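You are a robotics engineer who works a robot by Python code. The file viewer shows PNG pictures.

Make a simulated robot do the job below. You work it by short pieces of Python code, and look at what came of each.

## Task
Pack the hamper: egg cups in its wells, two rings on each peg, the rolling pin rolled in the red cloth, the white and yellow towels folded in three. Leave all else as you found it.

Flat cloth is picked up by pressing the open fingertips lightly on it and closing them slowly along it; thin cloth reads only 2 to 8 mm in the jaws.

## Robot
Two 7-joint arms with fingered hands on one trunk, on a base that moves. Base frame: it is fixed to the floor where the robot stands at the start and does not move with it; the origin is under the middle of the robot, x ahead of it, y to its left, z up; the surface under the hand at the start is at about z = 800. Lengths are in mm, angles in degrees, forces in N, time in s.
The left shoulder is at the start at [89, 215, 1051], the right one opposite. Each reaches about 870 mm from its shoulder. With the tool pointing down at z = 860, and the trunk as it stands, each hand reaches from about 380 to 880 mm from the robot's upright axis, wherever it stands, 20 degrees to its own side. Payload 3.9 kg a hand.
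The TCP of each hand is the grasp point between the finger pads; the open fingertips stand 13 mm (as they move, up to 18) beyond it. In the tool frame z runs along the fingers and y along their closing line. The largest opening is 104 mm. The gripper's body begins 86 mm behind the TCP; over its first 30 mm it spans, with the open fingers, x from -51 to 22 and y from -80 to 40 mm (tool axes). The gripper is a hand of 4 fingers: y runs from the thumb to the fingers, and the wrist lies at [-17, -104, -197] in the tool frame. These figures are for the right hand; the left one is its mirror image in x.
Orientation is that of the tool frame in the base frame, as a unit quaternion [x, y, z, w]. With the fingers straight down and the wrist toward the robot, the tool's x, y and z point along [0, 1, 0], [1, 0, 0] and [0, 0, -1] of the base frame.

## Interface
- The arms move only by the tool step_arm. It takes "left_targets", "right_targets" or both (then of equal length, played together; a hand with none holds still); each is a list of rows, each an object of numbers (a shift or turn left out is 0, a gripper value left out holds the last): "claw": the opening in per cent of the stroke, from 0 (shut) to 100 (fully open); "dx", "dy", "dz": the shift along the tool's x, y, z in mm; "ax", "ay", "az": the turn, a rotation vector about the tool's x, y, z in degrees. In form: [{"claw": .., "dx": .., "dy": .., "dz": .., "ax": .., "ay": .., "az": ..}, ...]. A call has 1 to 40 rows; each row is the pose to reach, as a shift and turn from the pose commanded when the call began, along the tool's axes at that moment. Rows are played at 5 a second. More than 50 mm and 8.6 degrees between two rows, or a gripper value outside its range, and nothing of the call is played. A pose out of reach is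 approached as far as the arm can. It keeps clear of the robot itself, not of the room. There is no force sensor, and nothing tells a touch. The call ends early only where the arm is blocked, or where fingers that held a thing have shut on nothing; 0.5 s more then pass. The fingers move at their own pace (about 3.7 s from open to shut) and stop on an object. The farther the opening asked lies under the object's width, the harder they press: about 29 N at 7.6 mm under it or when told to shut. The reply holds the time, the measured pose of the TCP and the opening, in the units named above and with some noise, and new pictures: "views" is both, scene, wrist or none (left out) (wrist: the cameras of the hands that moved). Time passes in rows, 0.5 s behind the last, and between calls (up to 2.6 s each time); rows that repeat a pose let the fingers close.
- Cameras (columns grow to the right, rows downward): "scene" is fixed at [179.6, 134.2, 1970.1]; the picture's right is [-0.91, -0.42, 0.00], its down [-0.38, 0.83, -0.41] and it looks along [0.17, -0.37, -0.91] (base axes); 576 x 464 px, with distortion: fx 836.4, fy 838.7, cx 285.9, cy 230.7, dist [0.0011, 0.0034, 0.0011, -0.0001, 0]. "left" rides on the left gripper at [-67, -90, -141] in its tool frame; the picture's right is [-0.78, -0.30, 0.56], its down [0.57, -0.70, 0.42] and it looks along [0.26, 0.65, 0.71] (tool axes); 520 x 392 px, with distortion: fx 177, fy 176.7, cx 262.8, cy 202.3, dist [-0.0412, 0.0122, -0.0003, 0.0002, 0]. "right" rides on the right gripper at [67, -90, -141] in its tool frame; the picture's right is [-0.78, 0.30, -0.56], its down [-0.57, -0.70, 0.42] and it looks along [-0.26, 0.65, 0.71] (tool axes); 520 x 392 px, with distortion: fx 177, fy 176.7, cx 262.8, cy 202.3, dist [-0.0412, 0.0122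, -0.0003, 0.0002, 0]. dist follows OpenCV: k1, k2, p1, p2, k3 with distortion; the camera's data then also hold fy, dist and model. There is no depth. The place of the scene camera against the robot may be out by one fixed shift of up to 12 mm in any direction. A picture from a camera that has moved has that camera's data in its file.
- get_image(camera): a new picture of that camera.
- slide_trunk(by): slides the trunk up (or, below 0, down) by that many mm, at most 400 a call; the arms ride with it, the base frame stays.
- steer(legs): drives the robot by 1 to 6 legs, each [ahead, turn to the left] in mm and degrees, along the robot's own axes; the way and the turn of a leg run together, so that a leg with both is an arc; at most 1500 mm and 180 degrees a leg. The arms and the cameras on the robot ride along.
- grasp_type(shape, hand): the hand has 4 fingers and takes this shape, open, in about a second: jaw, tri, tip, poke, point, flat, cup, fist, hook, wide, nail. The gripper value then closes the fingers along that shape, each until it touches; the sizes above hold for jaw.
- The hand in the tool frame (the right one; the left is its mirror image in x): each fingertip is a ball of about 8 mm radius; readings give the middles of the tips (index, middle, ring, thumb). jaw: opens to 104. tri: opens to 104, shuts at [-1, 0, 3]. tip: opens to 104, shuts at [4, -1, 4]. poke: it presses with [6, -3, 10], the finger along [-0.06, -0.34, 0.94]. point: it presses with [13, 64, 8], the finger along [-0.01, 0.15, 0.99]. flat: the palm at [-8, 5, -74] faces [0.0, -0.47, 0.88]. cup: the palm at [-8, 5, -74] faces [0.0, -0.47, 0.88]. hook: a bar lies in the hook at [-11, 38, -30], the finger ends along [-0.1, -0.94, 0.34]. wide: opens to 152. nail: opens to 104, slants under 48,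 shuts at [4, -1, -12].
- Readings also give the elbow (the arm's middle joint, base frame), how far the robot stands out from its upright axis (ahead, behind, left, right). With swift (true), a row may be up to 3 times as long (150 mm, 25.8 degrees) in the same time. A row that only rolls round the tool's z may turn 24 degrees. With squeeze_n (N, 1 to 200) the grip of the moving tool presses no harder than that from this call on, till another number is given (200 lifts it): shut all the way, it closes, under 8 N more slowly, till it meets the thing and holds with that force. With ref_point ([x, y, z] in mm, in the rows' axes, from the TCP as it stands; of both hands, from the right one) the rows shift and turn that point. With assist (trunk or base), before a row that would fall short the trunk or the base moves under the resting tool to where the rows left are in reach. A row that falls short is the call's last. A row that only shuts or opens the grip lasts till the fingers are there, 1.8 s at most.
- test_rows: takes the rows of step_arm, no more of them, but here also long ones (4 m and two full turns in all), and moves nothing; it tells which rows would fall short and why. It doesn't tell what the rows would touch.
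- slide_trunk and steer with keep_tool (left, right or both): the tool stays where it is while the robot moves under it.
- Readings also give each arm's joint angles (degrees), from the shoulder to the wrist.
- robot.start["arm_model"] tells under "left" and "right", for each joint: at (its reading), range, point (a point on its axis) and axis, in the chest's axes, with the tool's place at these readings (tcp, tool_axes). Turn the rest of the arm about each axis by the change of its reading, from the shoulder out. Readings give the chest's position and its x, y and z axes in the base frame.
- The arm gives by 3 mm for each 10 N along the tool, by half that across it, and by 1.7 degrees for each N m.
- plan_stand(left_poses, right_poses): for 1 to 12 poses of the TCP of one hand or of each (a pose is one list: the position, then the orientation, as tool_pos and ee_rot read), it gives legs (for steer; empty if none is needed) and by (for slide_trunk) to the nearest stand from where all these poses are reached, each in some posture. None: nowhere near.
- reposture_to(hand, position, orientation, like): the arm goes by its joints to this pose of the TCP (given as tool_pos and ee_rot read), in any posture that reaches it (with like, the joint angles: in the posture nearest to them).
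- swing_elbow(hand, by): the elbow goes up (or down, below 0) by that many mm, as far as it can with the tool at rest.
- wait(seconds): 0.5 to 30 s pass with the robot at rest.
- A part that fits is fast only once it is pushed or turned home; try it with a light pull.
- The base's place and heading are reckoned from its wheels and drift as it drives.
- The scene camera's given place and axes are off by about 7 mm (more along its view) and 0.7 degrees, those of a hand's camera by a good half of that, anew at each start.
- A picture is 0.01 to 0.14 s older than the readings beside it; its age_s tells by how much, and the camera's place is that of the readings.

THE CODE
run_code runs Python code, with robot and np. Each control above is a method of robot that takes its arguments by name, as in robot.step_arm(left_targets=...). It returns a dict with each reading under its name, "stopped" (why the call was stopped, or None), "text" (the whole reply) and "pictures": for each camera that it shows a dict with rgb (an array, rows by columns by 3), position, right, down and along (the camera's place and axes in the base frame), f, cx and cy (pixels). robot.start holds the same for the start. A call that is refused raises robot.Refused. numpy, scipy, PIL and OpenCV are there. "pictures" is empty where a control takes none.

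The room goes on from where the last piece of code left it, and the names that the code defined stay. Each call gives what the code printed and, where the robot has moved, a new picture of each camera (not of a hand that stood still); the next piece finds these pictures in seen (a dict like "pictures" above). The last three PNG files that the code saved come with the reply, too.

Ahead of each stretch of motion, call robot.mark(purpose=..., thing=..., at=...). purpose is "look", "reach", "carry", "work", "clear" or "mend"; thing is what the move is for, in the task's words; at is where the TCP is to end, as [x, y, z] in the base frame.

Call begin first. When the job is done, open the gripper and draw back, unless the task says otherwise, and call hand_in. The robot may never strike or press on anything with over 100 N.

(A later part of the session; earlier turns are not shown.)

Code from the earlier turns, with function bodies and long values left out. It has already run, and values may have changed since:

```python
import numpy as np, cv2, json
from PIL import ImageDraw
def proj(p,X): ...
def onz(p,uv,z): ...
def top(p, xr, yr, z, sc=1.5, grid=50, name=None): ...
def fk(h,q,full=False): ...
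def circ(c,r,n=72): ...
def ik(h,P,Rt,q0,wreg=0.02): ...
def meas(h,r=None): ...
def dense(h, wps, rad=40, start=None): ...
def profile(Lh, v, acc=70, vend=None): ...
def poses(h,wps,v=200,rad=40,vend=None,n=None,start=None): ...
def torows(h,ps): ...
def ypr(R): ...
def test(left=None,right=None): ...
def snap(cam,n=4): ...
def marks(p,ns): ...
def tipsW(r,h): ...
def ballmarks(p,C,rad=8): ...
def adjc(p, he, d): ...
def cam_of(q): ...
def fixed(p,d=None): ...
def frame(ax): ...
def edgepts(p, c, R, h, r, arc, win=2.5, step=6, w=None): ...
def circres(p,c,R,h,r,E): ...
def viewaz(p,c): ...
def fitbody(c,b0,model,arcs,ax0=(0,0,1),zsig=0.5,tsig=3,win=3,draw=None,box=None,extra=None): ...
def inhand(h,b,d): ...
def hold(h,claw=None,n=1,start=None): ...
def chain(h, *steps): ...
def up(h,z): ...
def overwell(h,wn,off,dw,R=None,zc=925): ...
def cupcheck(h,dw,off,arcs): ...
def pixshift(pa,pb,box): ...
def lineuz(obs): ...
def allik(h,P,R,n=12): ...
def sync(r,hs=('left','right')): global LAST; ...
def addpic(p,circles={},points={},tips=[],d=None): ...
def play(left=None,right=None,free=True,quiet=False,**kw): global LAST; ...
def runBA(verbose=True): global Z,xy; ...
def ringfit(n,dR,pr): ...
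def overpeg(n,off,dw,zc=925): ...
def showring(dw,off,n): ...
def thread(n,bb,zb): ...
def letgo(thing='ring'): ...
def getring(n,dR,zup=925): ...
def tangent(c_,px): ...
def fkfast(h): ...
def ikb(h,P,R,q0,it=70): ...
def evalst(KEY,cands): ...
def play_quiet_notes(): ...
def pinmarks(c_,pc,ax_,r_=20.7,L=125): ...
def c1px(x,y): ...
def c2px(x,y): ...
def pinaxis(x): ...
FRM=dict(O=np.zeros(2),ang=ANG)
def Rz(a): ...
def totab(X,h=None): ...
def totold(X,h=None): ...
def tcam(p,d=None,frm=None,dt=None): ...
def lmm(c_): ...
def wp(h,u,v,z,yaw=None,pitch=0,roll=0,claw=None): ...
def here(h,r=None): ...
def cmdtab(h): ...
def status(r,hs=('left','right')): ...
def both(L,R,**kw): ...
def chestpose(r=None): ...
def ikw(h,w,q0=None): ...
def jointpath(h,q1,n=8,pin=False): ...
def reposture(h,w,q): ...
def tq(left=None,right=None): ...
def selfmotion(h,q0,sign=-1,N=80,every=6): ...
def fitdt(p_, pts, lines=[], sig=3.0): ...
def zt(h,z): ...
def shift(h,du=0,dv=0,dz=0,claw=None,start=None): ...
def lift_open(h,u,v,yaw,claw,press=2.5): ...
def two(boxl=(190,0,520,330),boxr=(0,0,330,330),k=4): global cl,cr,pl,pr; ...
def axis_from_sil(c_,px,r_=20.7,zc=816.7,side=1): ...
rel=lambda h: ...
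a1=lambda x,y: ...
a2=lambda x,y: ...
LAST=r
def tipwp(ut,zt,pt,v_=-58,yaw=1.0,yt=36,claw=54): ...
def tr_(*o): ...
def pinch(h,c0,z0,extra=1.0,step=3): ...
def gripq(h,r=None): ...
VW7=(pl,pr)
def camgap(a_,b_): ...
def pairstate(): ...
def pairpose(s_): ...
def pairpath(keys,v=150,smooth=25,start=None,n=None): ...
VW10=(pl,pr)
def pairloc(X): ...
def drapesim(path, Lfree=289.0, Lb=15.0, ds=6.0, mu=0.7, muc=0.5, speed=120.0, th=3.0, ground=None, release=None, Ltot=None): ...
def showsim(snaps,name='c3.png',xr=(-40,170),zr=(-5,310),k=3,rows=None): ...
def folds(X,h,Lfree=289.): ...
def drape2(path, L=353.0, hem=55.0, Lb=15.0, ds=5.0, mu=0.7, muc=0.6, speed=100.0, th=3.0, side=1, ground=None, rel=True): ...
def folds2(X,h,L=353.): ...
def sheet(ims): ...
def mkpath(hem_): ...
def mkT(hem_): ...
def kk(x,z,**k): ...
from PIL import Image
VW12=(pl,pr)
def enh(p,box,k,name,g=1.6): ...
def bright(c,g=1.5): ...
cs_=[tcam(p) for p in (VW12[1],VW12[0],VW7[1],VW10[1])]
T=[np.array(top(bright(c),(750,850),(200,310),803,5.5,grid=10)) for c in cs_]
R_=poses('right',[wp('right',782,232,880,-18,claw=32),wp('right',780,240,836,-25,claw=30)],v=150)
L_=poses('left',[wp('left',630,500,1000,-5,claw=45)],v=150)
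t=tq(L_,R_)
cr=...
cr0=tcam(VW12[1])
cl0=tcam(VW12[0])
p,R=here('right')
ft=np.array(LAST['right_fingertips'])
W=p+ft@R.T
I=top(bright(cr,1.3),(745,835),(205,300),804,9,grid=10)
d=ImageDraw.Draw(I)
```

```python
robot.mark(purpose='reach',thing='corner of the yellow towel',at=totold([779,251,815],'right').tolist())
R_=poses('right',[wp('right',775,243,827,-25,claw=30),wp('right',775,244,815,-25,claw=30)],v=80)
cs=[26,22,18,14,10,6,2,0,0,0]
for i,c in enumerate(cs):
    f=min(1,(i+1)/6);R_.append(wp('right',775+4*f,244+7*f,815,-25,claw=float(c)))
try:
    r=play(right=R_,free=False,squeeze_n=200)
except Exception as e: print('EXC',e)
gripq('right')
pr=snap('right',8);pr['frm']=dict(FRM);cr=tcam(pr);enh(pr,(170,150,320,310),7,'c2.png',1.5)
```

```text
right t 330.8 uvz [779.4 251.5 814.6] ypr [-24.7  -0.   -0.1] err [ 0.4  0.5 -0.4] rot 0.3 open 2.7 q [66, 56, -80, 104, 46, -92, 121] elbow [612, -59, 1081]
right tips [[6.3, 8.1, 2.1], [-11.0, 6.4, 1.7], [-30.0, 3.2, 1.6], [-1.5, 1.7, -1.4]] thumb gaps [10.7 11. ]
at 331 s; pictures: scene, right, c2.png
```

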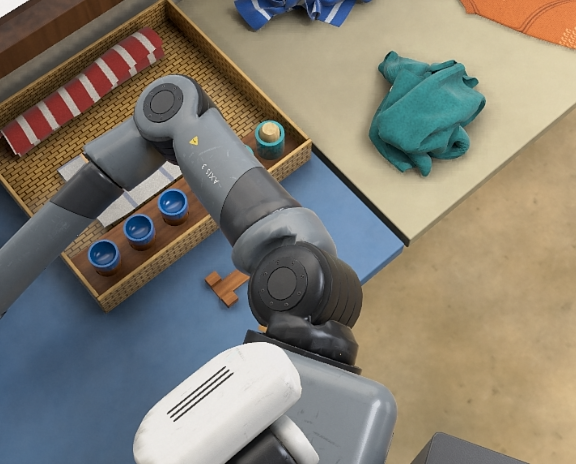

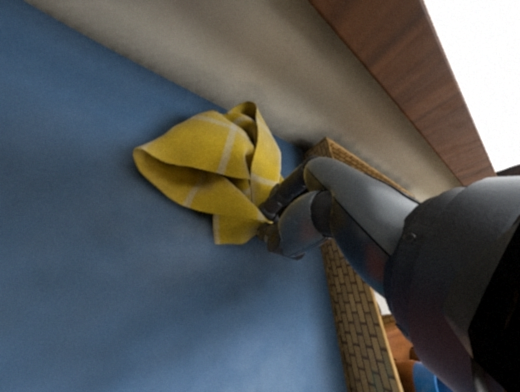

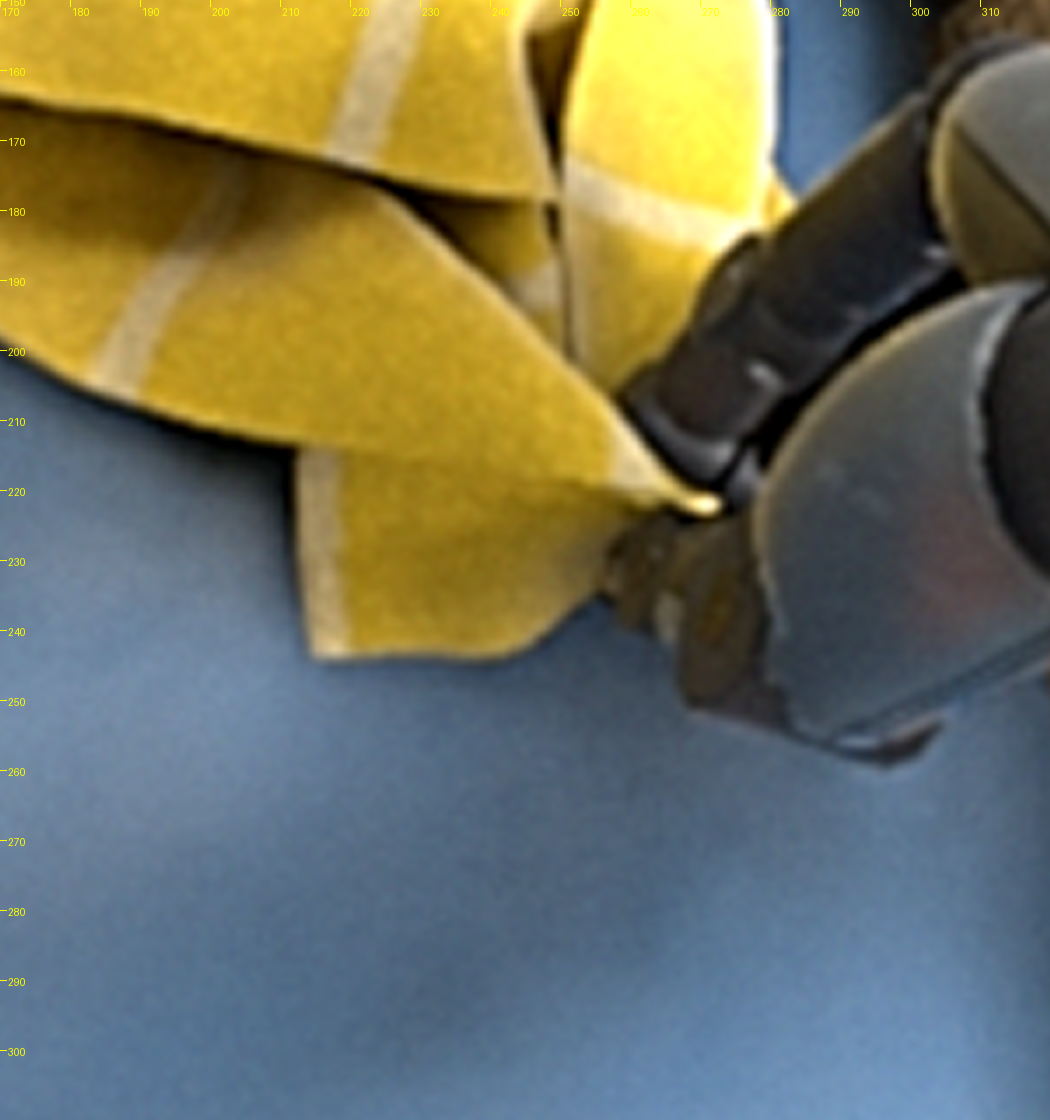

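```python
robot.mark(purpose='work',thing='yellow towel, lift by its corner to shake it out',at=totold([765,265,880],'right').tolist())
try: r=play(right=poses('right',[wp('right',777,254,845,-25),wp('right',765,265,880,-20)],v=100),free=False)
except Exception as e: print('EXC',e)
gripq('right')
pr=snap('right',6);pr['frm']=dict(FRM);cr=tcam(pr);enh(pr,(130,110,330,310),5,'c2.png',1.4)
```

```text
right t 332.3 uvz [764.5 265.  880.2] ypr [-19.8   0.2   0.2] err [-0.5  0.   0.2] rot 0.3 open 2.0 q [71, 59, -76, 110, 50, -96, 116] elbow [614, -63, 1110]
right tips [[6.3, 8.1, 2.1], [-11.2, 5.5, 2.7], [-30.0, 3.2, 1.6], [-1.5, 1.7, -1.4]] thumb gaps [10.7 11.2]
at 333 s; pictures: scene, right, c2.png
```

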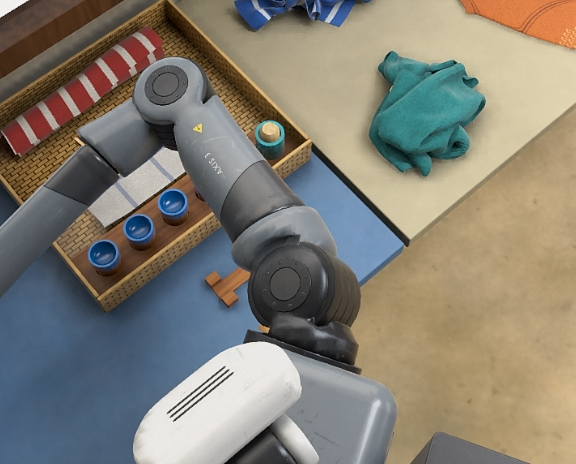

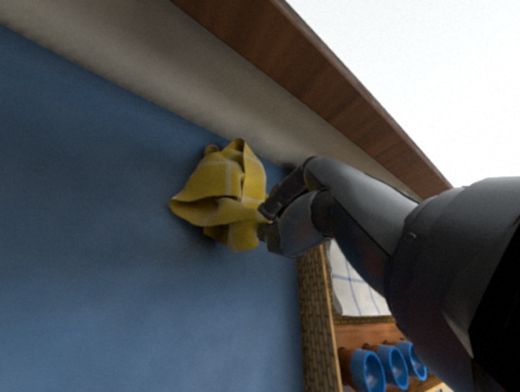

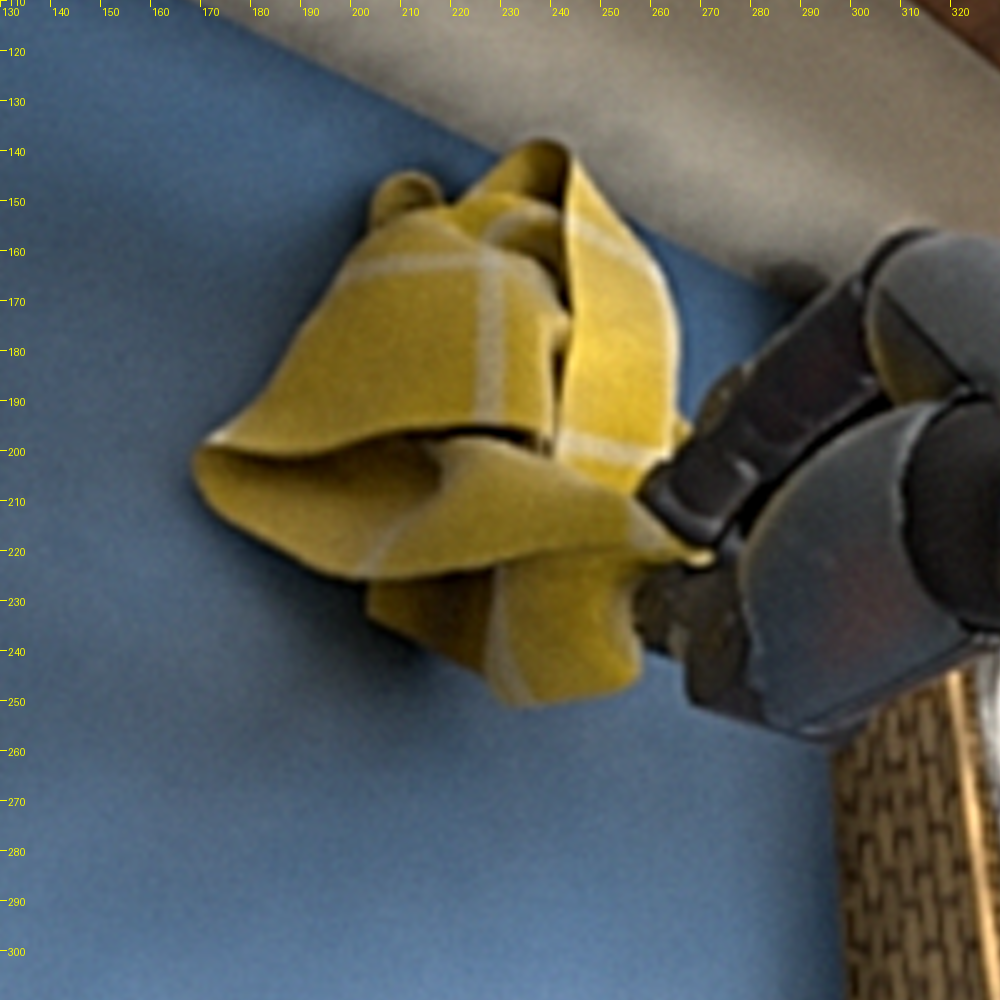

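```python
R_=poses('right',[wp('right',752,295,1000,-8),wp('right',725,335,1205,10)],v=170)
print(ikw('right',R_[-1]));t=tq(None,R_);print(t)
if 'every row' in t:
    robot.mark(purpose='work',thing='yellow towel, lift by its corner till it hangs free',at=R_[-1][0].tolist())
    try: r=play(right=R_,free=False)
    except Exception as e: print('EXC',e)
    gripq('right')
    pl=snap('left',4);pr=snap('right',4);pl['frm']=dict(FRM);pr['frm']=dict(FRM);cl,cr=tcam(pl),tcam(pr)
    enh(pl,(230,0,450,220),5,'c1.png',1.3);enh(pr,(180,170,330,340),6,'c2.png',1.5)
```

```text
(array([113.,  60., -75.,  98.,  84., -96.,  78.]), np.float64(19.0), array([ 578.,  -28., 1285.]))
every row is in reach
right t 335.6 uvz [ 724.1  335.  1205.4] ypr [9.9 0.1 0.1] err [-0.9 -0.   0.4] rot 0.1 open 0.0 q [100, 55, -58, 97, 74, -105, 77] elbow [599, -11, 1240]
right tips [[7.1, 5.9, 4.1], [-11.2, 5.5, 2.7], [-29.5, 1.1, -0.5], [-1.8, 1.8, -0.9]] thumb gaps [11.  10.7]
at 336 s; pictures: scene, right, c1.png, c2.png
```

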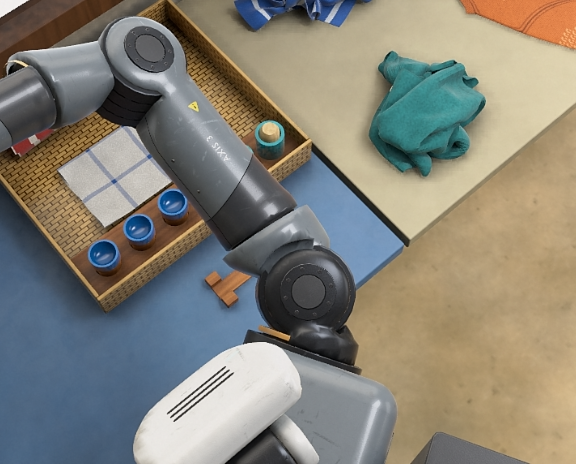

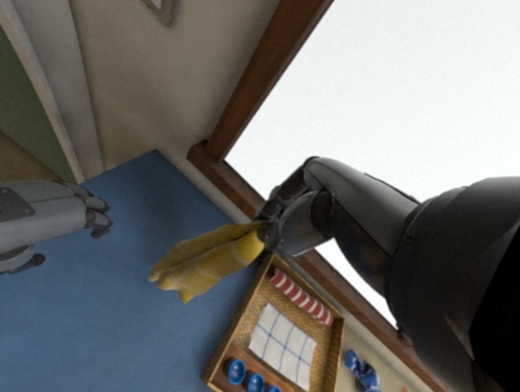

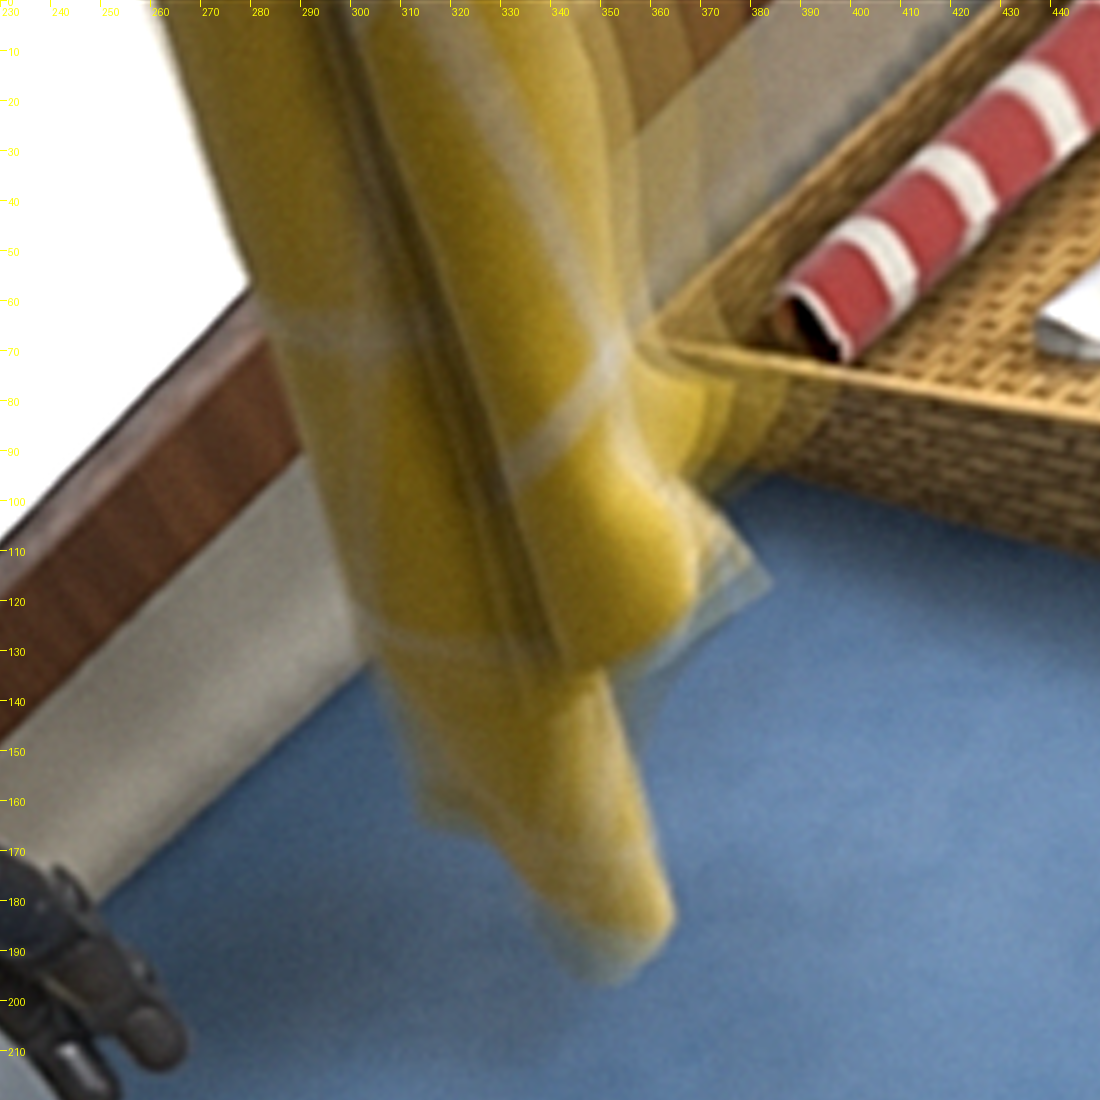

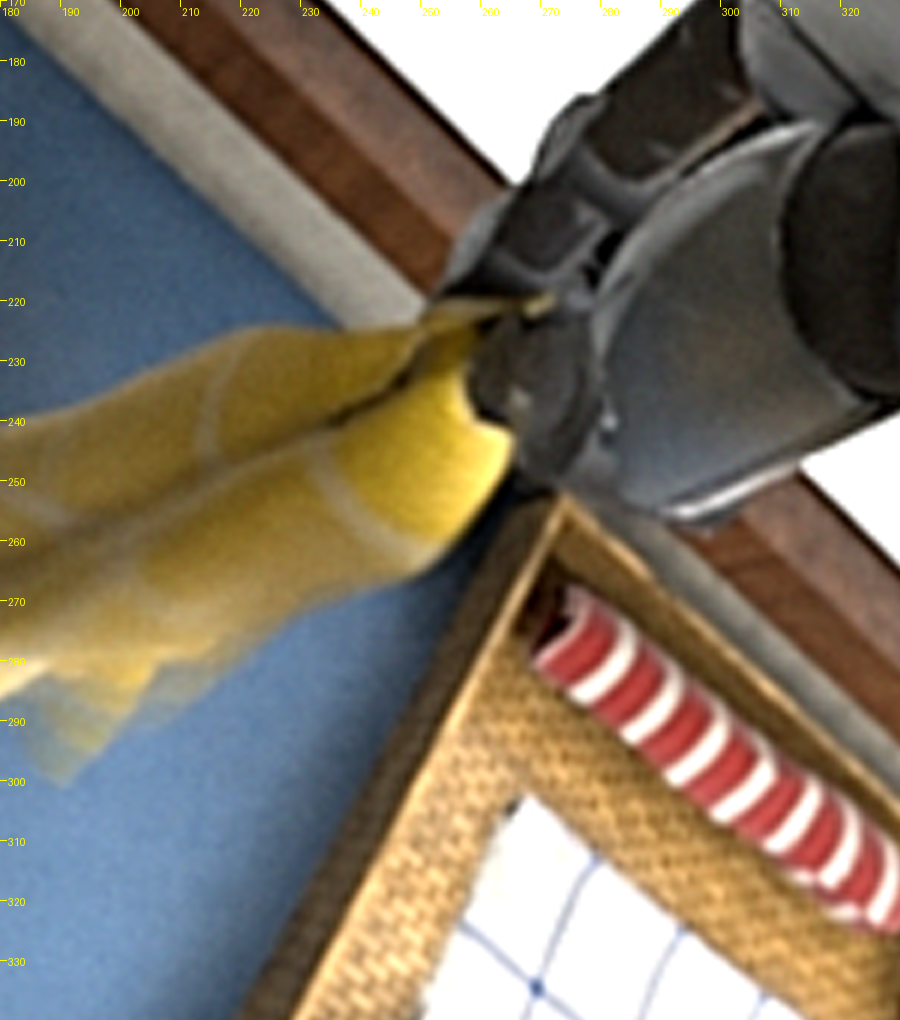

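```python
pl=snap('left',2);pr=snap('right',2);pl['frm']=dict(FRM);pr['frm']=dict(FRM);cl,cr=tcam(pl),tcam(pr)
enh(pl,(240,0,440,220),5,'c1.png',1.3);enh(pr,(130,200,290,330),7,'c2.png',1.4);gripq('right')
```

```text
right tips [[7.1, 5.9, 4.1], [-11.2, 5.5, 2.7], [-29.5, 1.1, -0.5], [-1.8, 1.8, -0.9]] thumb gaps [11.  10.7]
at 339 s; pictures: c1.png, c2.png
```

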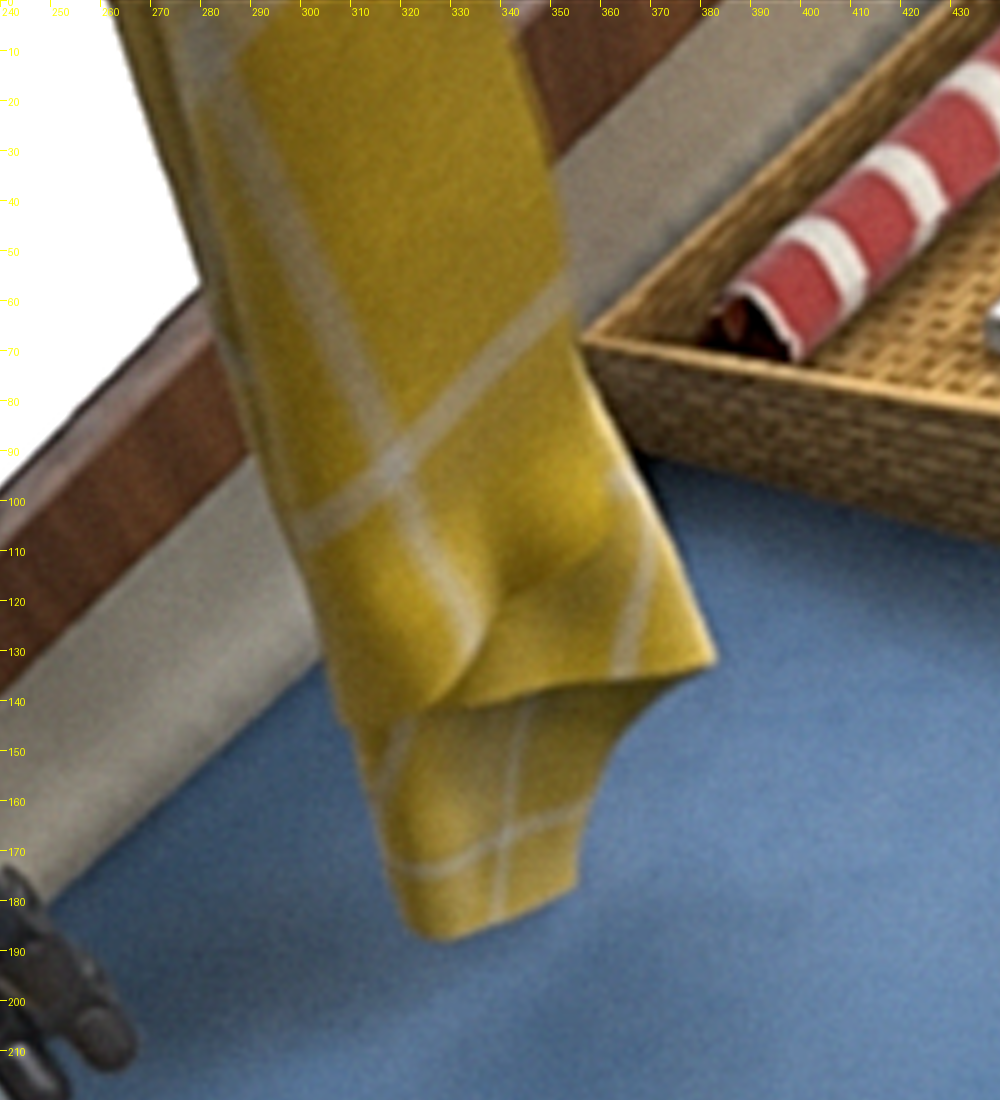

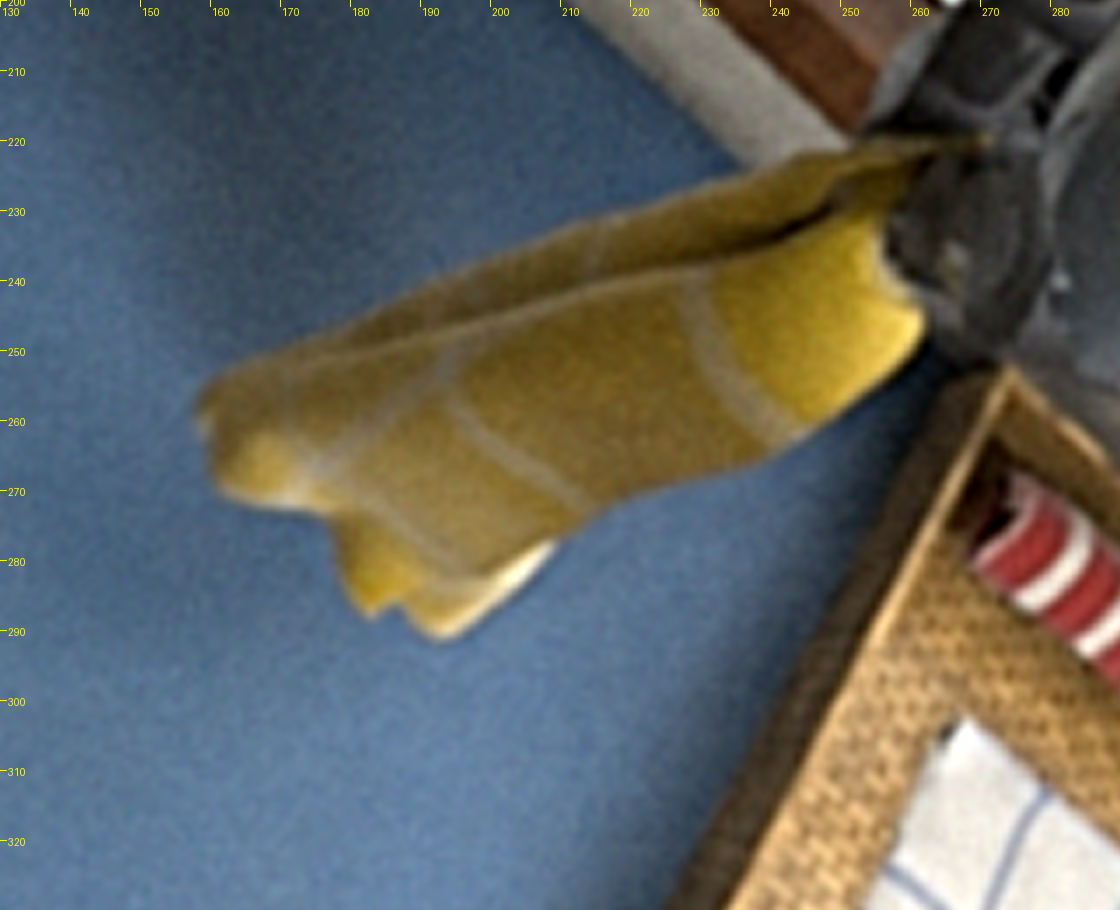

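```python
pl=snap('left',6);pr=snap('right',6);pl['frm']=dict(FRM);pr['frm']=dict(FRM);cl,cr=tcam(pl),tcam(pr);VW14=(pl,pr)
enh(pl,(250,0,400,200),6,'c1.png',1.6);enh(pr,(145,215,265,305),10,'c2.png',1.7)
for nm,a,b in [('K',(318,93),(175,268)),('K2',(281,12),(194,254)),('B',(308,144),(158,258)),('Q',(383,132),(183,288)),('Q2',(365,97),(193,291)),('E',(353,58),(200,283))]:
    print(nm,end=' ');tr_((cl,a),(cr,b))
print(cl['position'],cr['position'])
```

```text
K [ 686.2  371.2 1040. ] [2.3 2.3]
K2 [ 700.2  368.  1103. ] [2.6 2.6]
B [690.  401.5 997.1] [1.7 1.7]
Q [683.4 322.5 939. ] [5.4 5.4]
Q2 [686.9 321.9 995.1] [5.6 5.6]
E [ 692.8  326.1 1037.8] [2.8 2.8]
[ 532.08857564  443.47762091 1140.42127133] [ 622.87554081  382.18384041 1346.97504303]
at 342 s; pictures: c1.png, c2.png
```

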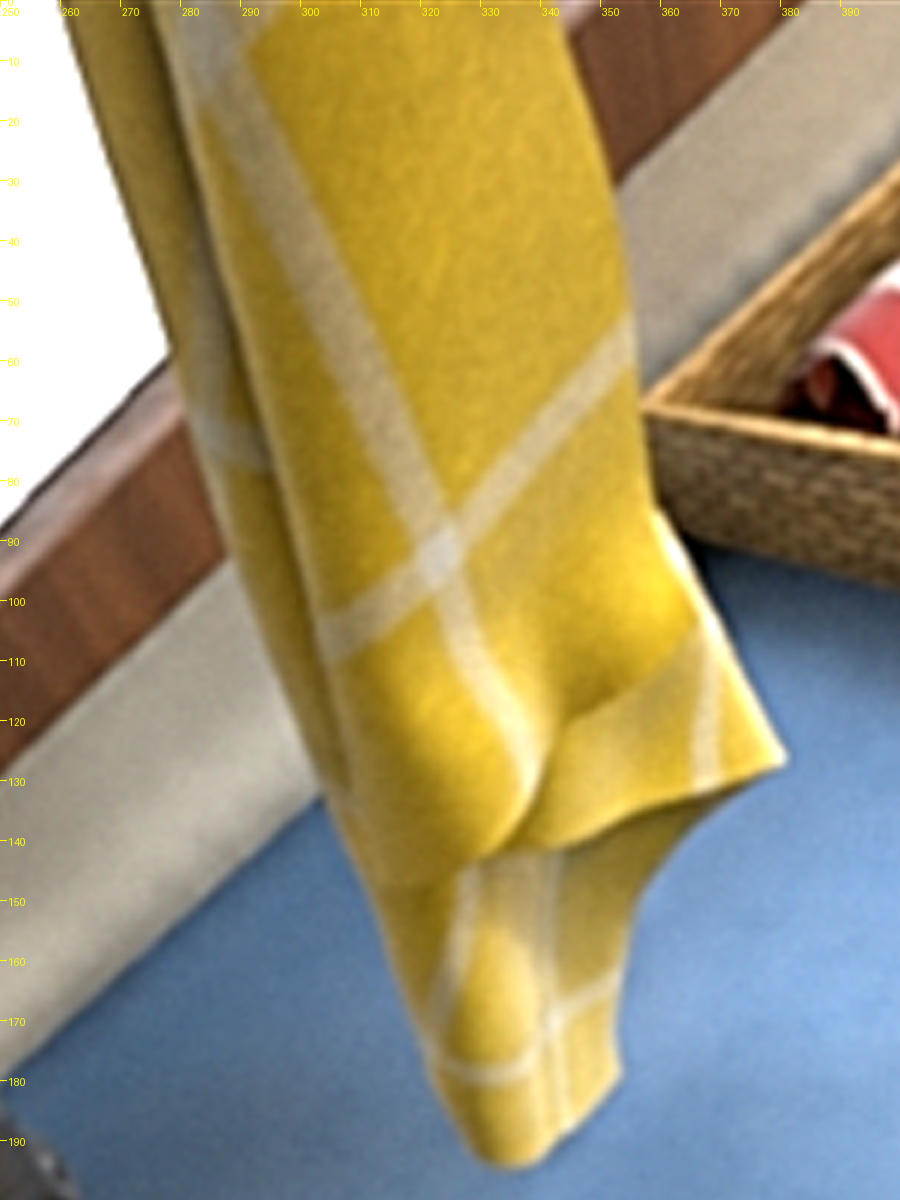

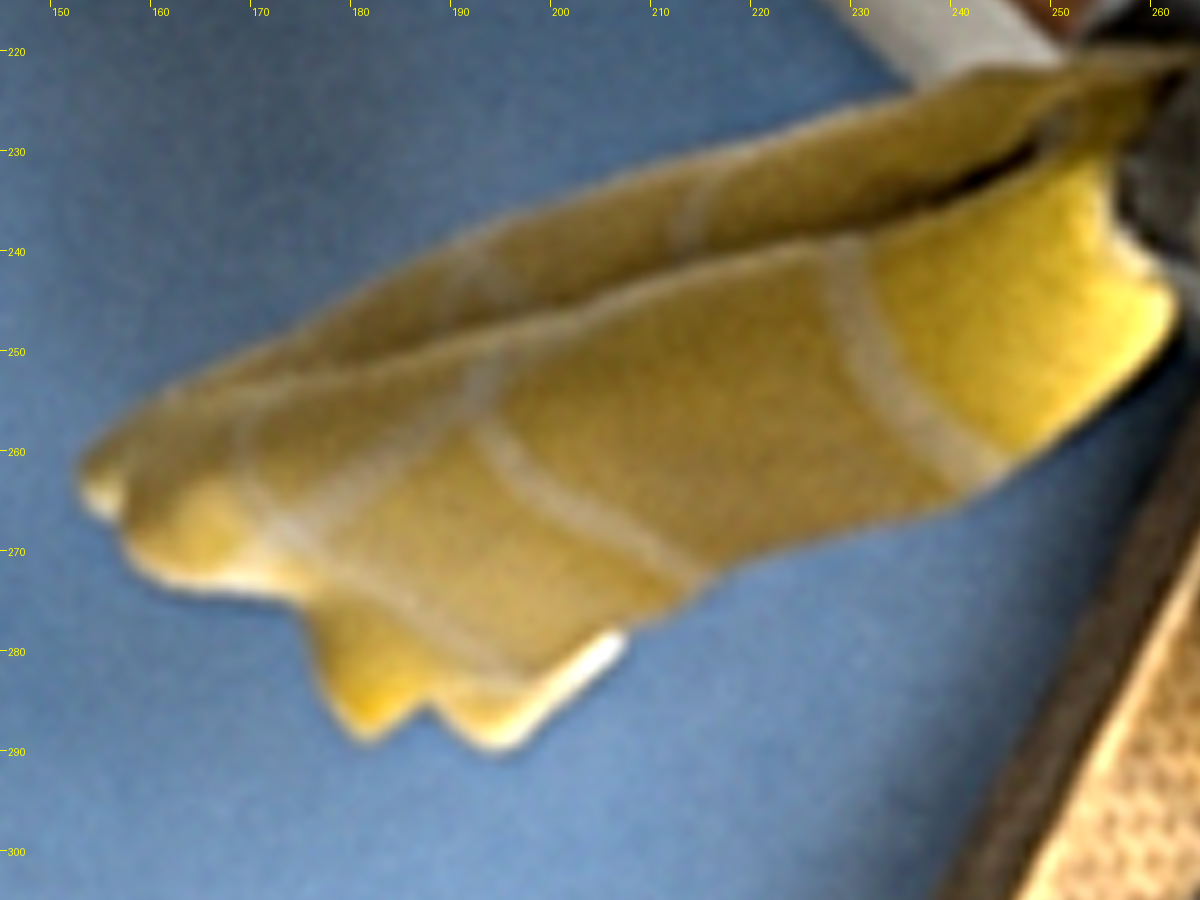

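```python
pl=snap('left',3);pr=snap('right',3);pl['frm']=dict(FRM);pr['frm']=dict(FRM);cl,cr=tcam(pl),tcam(pr);VW14=(pl,pr)
enh(pl,(250,0,400,200),6,'c1.png',1.7);enh(pr,(145,215,265,305),10,'c2.png',1.8)
```

```text
at 342 s; pictures: c1.png, c2.png
```

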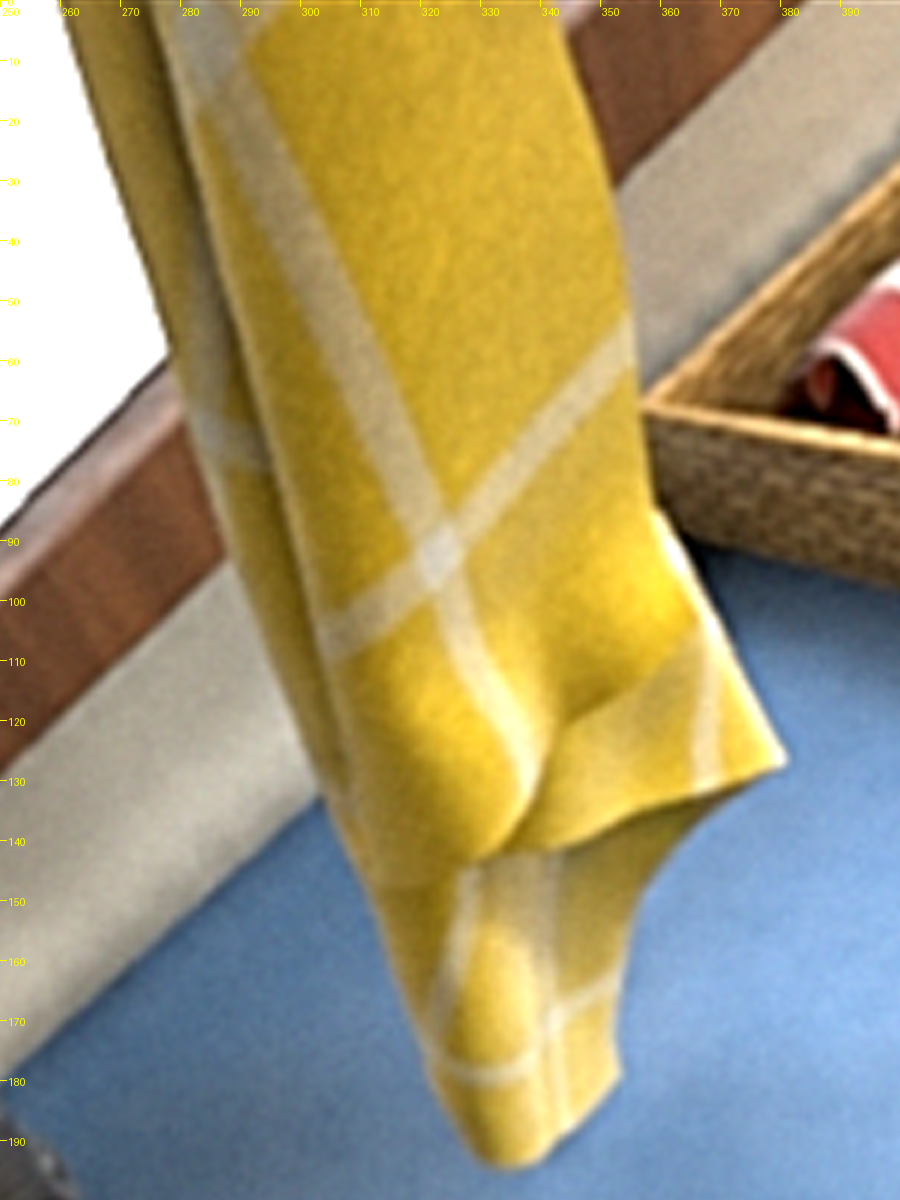

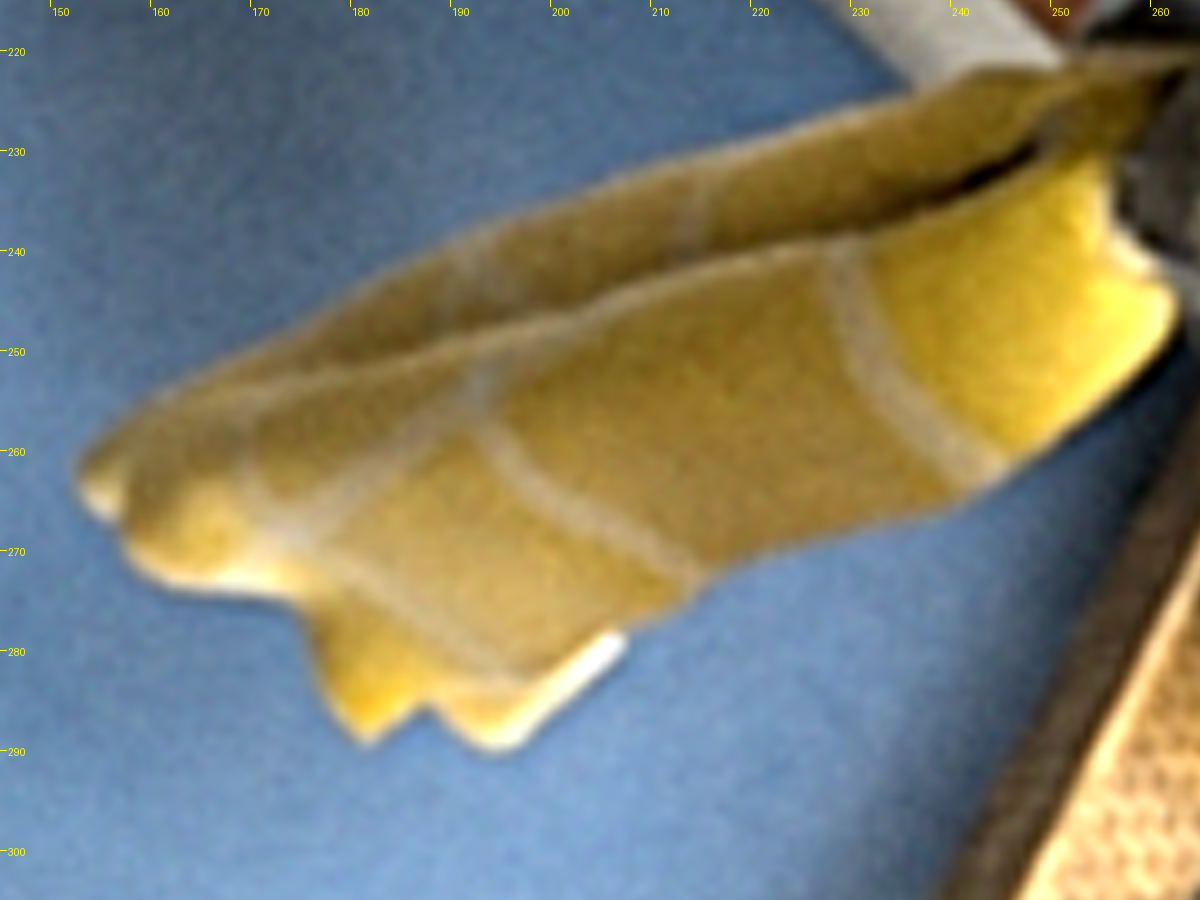

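```python
def dens(P,n=300):
    P=np.array(P,float);s=np.r_[0,np.cumsum(np.linalg.norm(np.diff(P,axis=0),axis=1))];t=np.linspace(0,s[-1],n);return np.c_[np.interp(t,s,P[:,0]),np.interp(t,s,P[:,1])]
def cross(Pl,Pr,zs):
    for z in zs:
        a=onz(cl,dens(Pl),z)[:,:2];b=onz(cr,dens(Pr),z)[:,:2]
        D=np.linalg.norm(a[:,None]-b[None],axis=2);i,j=np.unravel_index(np.nanargmin(D),D.shape);print(z,((a[i]+b[j])/2).round(),D[i,j].round(1),dens(Pl)[i].round(),dens(Pr)[j].round())
print('back');cross([(260,0),(270,35),(280,65),(290,97),(303,130),(311,150),(320,175),(329,192)],[(242,222),(228,226),(215,231),(190,239),(175,248),(160,255),(153,262)],range(1090,820,-30))
print('front');cross([(275,0),(285,40),(295,78),(304,108),(309,135),(313,147)],[(250,230),(230,238),(212,242),(195,248),(170,254),(160,256),(157,263)],range(1090,970,-15))
for nm,a,b in [('K',(323,93),(174,268)),('K2',(286,8),(192,255)),('K3',(304,108),(170,254)),('B',(313,147),(158,260)),('E',(355,56),(199,283)),('Q',(381,127),(182,289)),('S',(282,70),(190,240)),('D',(338,131),(168,273))]:
    print(nm,end=' ');tr_((cl,a),(cr,b))
```

```text
back
1090 [730. 374.] 0.1 [270.  36.] [202. 235.]
1060 [711. 387.] 0.1 [285.  80.] [181. 244.]
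1030 [740. 381.] 0.2 [289.  95.] [192. 238.]
1000 [697. 400.] 0.0 [306. 138.] [162. 254.]
970 [716. 396.] 0.1 [309. 146.] [169. 251.]
940 [732. 394.] 0.1 [312. 153.] [174. 249.]
910 [741. 394.] 0.2 [315. 162.] [174. 248.]
880 [706. 407.] 0.2 [327. 188.] [155. 260.]
850 [826. 370.] 0.1 [312. 152.] [200. 236.]
front
1090 [703. 374.] 0.1 [284.  36.] [189. 250.]
1075 [703. 377.] 0.1 [290.  58.] [184. 251.]
1060 [703. 380.] 0.2 [295.  76.] [181. 251.]
1045 [704. 382.] 0.1 [299.  91.] [178. 252.]
1030 [707. 383.] 0.0 [303. 104.] [177. 252.]
1015 [686. 397.] 0.1 [308. 131.] [159. 259.]
1000 [700. 394.] 0.1 [309. 133.] [166. 255.]
985 [703. 395.] 0.1 [311. 142.] [165. 255.]
K [ 684.6  370.2 1038.2] [0. 0.]
K2 [ 696.7  367.3 1103.5] [0.6 0.6]
K3 [ 697.2  388.4 1032.3] [1.1 1.1]
B [688.9 399.  989.6] [1.2 1.2]
E [ 690.9  326.7 1039.5] [1.6 1.6]
Q [679.8 325.7 952.9] [4.1 4.1]
S [ 723.2  381.6 1064.1] [0.4 0.4]
D [682.5 370.1 989.8] [0.1 0.1]
at 342 s; pictures: none, as the robot has not moved
```

```python
tr_((cl,(333,193)),(cr,(154,265)))
for w in [wp('right',765,500,1170,18),wp('right',750,510,1160,22),wp('right',730,520,1160,25),wp('right',720,360,1030,20),wp('right',680,175,870,18)]: print(ikw('right',w))
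print(ikw('left',wp('left',585,505,985,-5)))
print({k:v['range'] for k,v in enumerate(robot.start['arm_model']['right']['joints'])} if 'joints' in robot.start['arm_model']['right'] else robot.start['arm_model']['right'].keys())
```

```text
[698.6 403.  867.4] [1.5 1.5]
(array([109.,  23., -71.,  50.,  71., -87.,  60.]), np.float64(23.0), array([ 549.,  148., 1241.]))
(array([108.,  24., -71.,  55.,  72., -86.,  60.]), np.float64(24.0), array([ 554.,  142., 1238.]))
(array([109.,  25., -71.,  58.,  73., -85.,  60.]), np.float64(25.0), array([ 554.,  142., 1241.]))
(array([ 90.,  60., -74., 112.,  65., -83.,  82.]), np.float64(32.0), array([ 611.,  -41., 1193.]))
(array([ 30.,  83., -46., 141.,  37., -75.,  83.]), np.float64(5.0), array([ 532., -219., 1086.]))
(array([ 65.,  72., -53., 123.,  74., -64.,  34.]), np.float64(31.0), array([ 156.,  658., 1131.]))
dict_keys(['at', 'range', 'point', 'axis', 'slides', 'tcp', 'tool_axes'])
at 342 s; pictures: none, as the robot has not moved
```

```python
R_=chain('right',('go',[wp('right',745,470,1180,22),wp('right',750,512,1135,25)],dict(v=170)),('go',[wp('right',745,450,1088,25),wp('right',733,320,980,25),wp('right',720,172,880,24)],dict(v=150)))
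L_=poses('left',[wp('left',585,505,985,-5)],v=100)
print(len(R_),ikw('right',R_[-1]),min(camgap(L_[min(i,len(L_)-1)],R_[i])[0] for i in range(len(R_))))
t=tq(L_,R_);print(t)
if 'every row' in t:
    robot.mark(purpose='work',thing='yellow towel, draw it out on the table',at=R_[-1][0].tolist())
    try: r=play(left=L_,right=R_,free=False)
    except Exception as e: print('EXC',e)
    gripq('right')
    pl=snap('left',4);pr=snap('right',4);pl['frm']=dict(FRM);pr['frm']=dict(FRM);cl,cr=tcam(pl),tcam(pr);VW15=(pl,pr)
    Image.fromarray(np.hstack([np.array(top(bright(c,1.3),(600,860),(150,560),800,2.2,grid=20)) for c in (cl,cr)])).save('y.png')
```

```text
25 (array([ 32.,  86., -45., 135.,  44., -66.,  72.]), np.float64(14.0), array([ 532., -221., 1104.])) 158.0
every row is in reach
left t 347.4 uvz [585.1 505.2 984.8] ypr [-4.9  0.1 -0.2] err [ 0.1  0.2 -0.2] rot 0.3 open 45.6 q [60, 70, -48, 123, 72, -66, 34] elbow [158, 657, 1113]
right t 347.4 uvz [719.5 172.2 880.4] ypr [24.2 -0.2  0.1] err [-0.5  0.2  0.4] rot 0.3 open 0.0 q [53, 93, -68, 136, 45, -59, 79] elbow [536, -215, 1154]
right tips [[7.1, 5.9, 4.1], [-11.2, 5.5, 2.7], [-29.6, 1.5, 0.1], [-1.8, 1.8, -0.9]] thumb gaps [11.  10.7]
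at 347 s; pictures: scene, right, left, y.png
```

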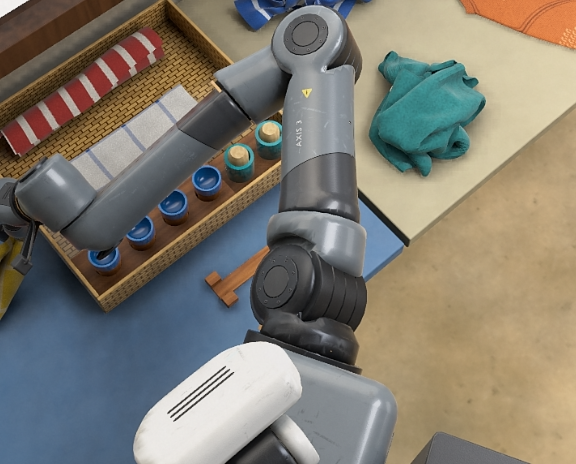

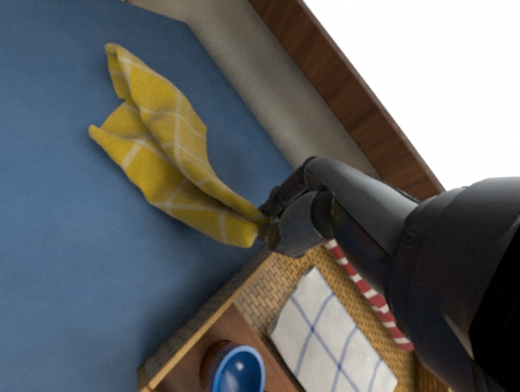

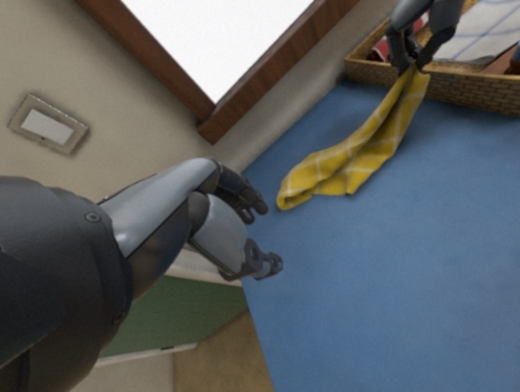

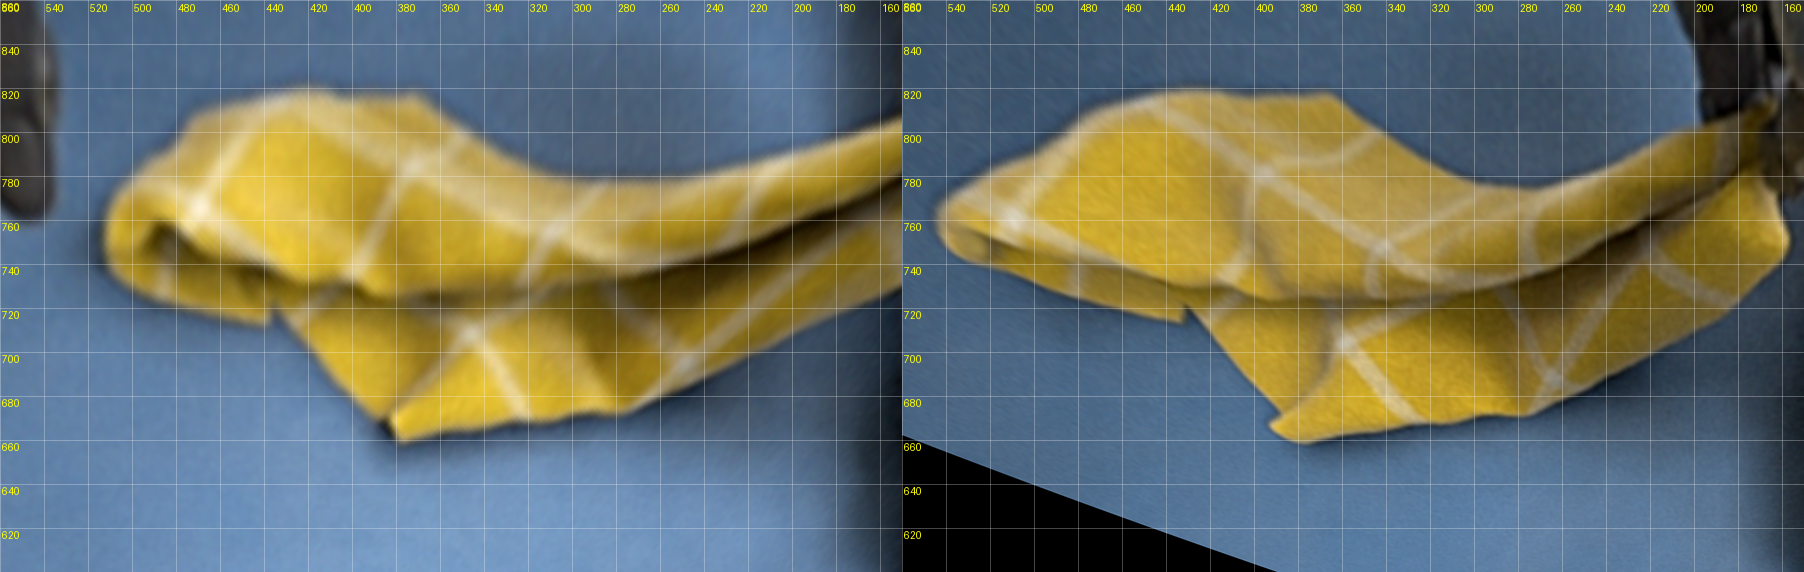

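```python
pl=snap('left',8);pr=snap('right',8);pl['frm']=dict(FRM);pr['frm']=dict(FRM);cl,cr=tcam(pl),tcam(pr);VW15=(pl,pr)
enh(pl,(270,55,440,220),7,'c1.png',1.3);enh(pr,(80,35,280,255),5,'c2.png',1.4)
```

```text
at 347 s; pictures: c1.png, c2.png
```

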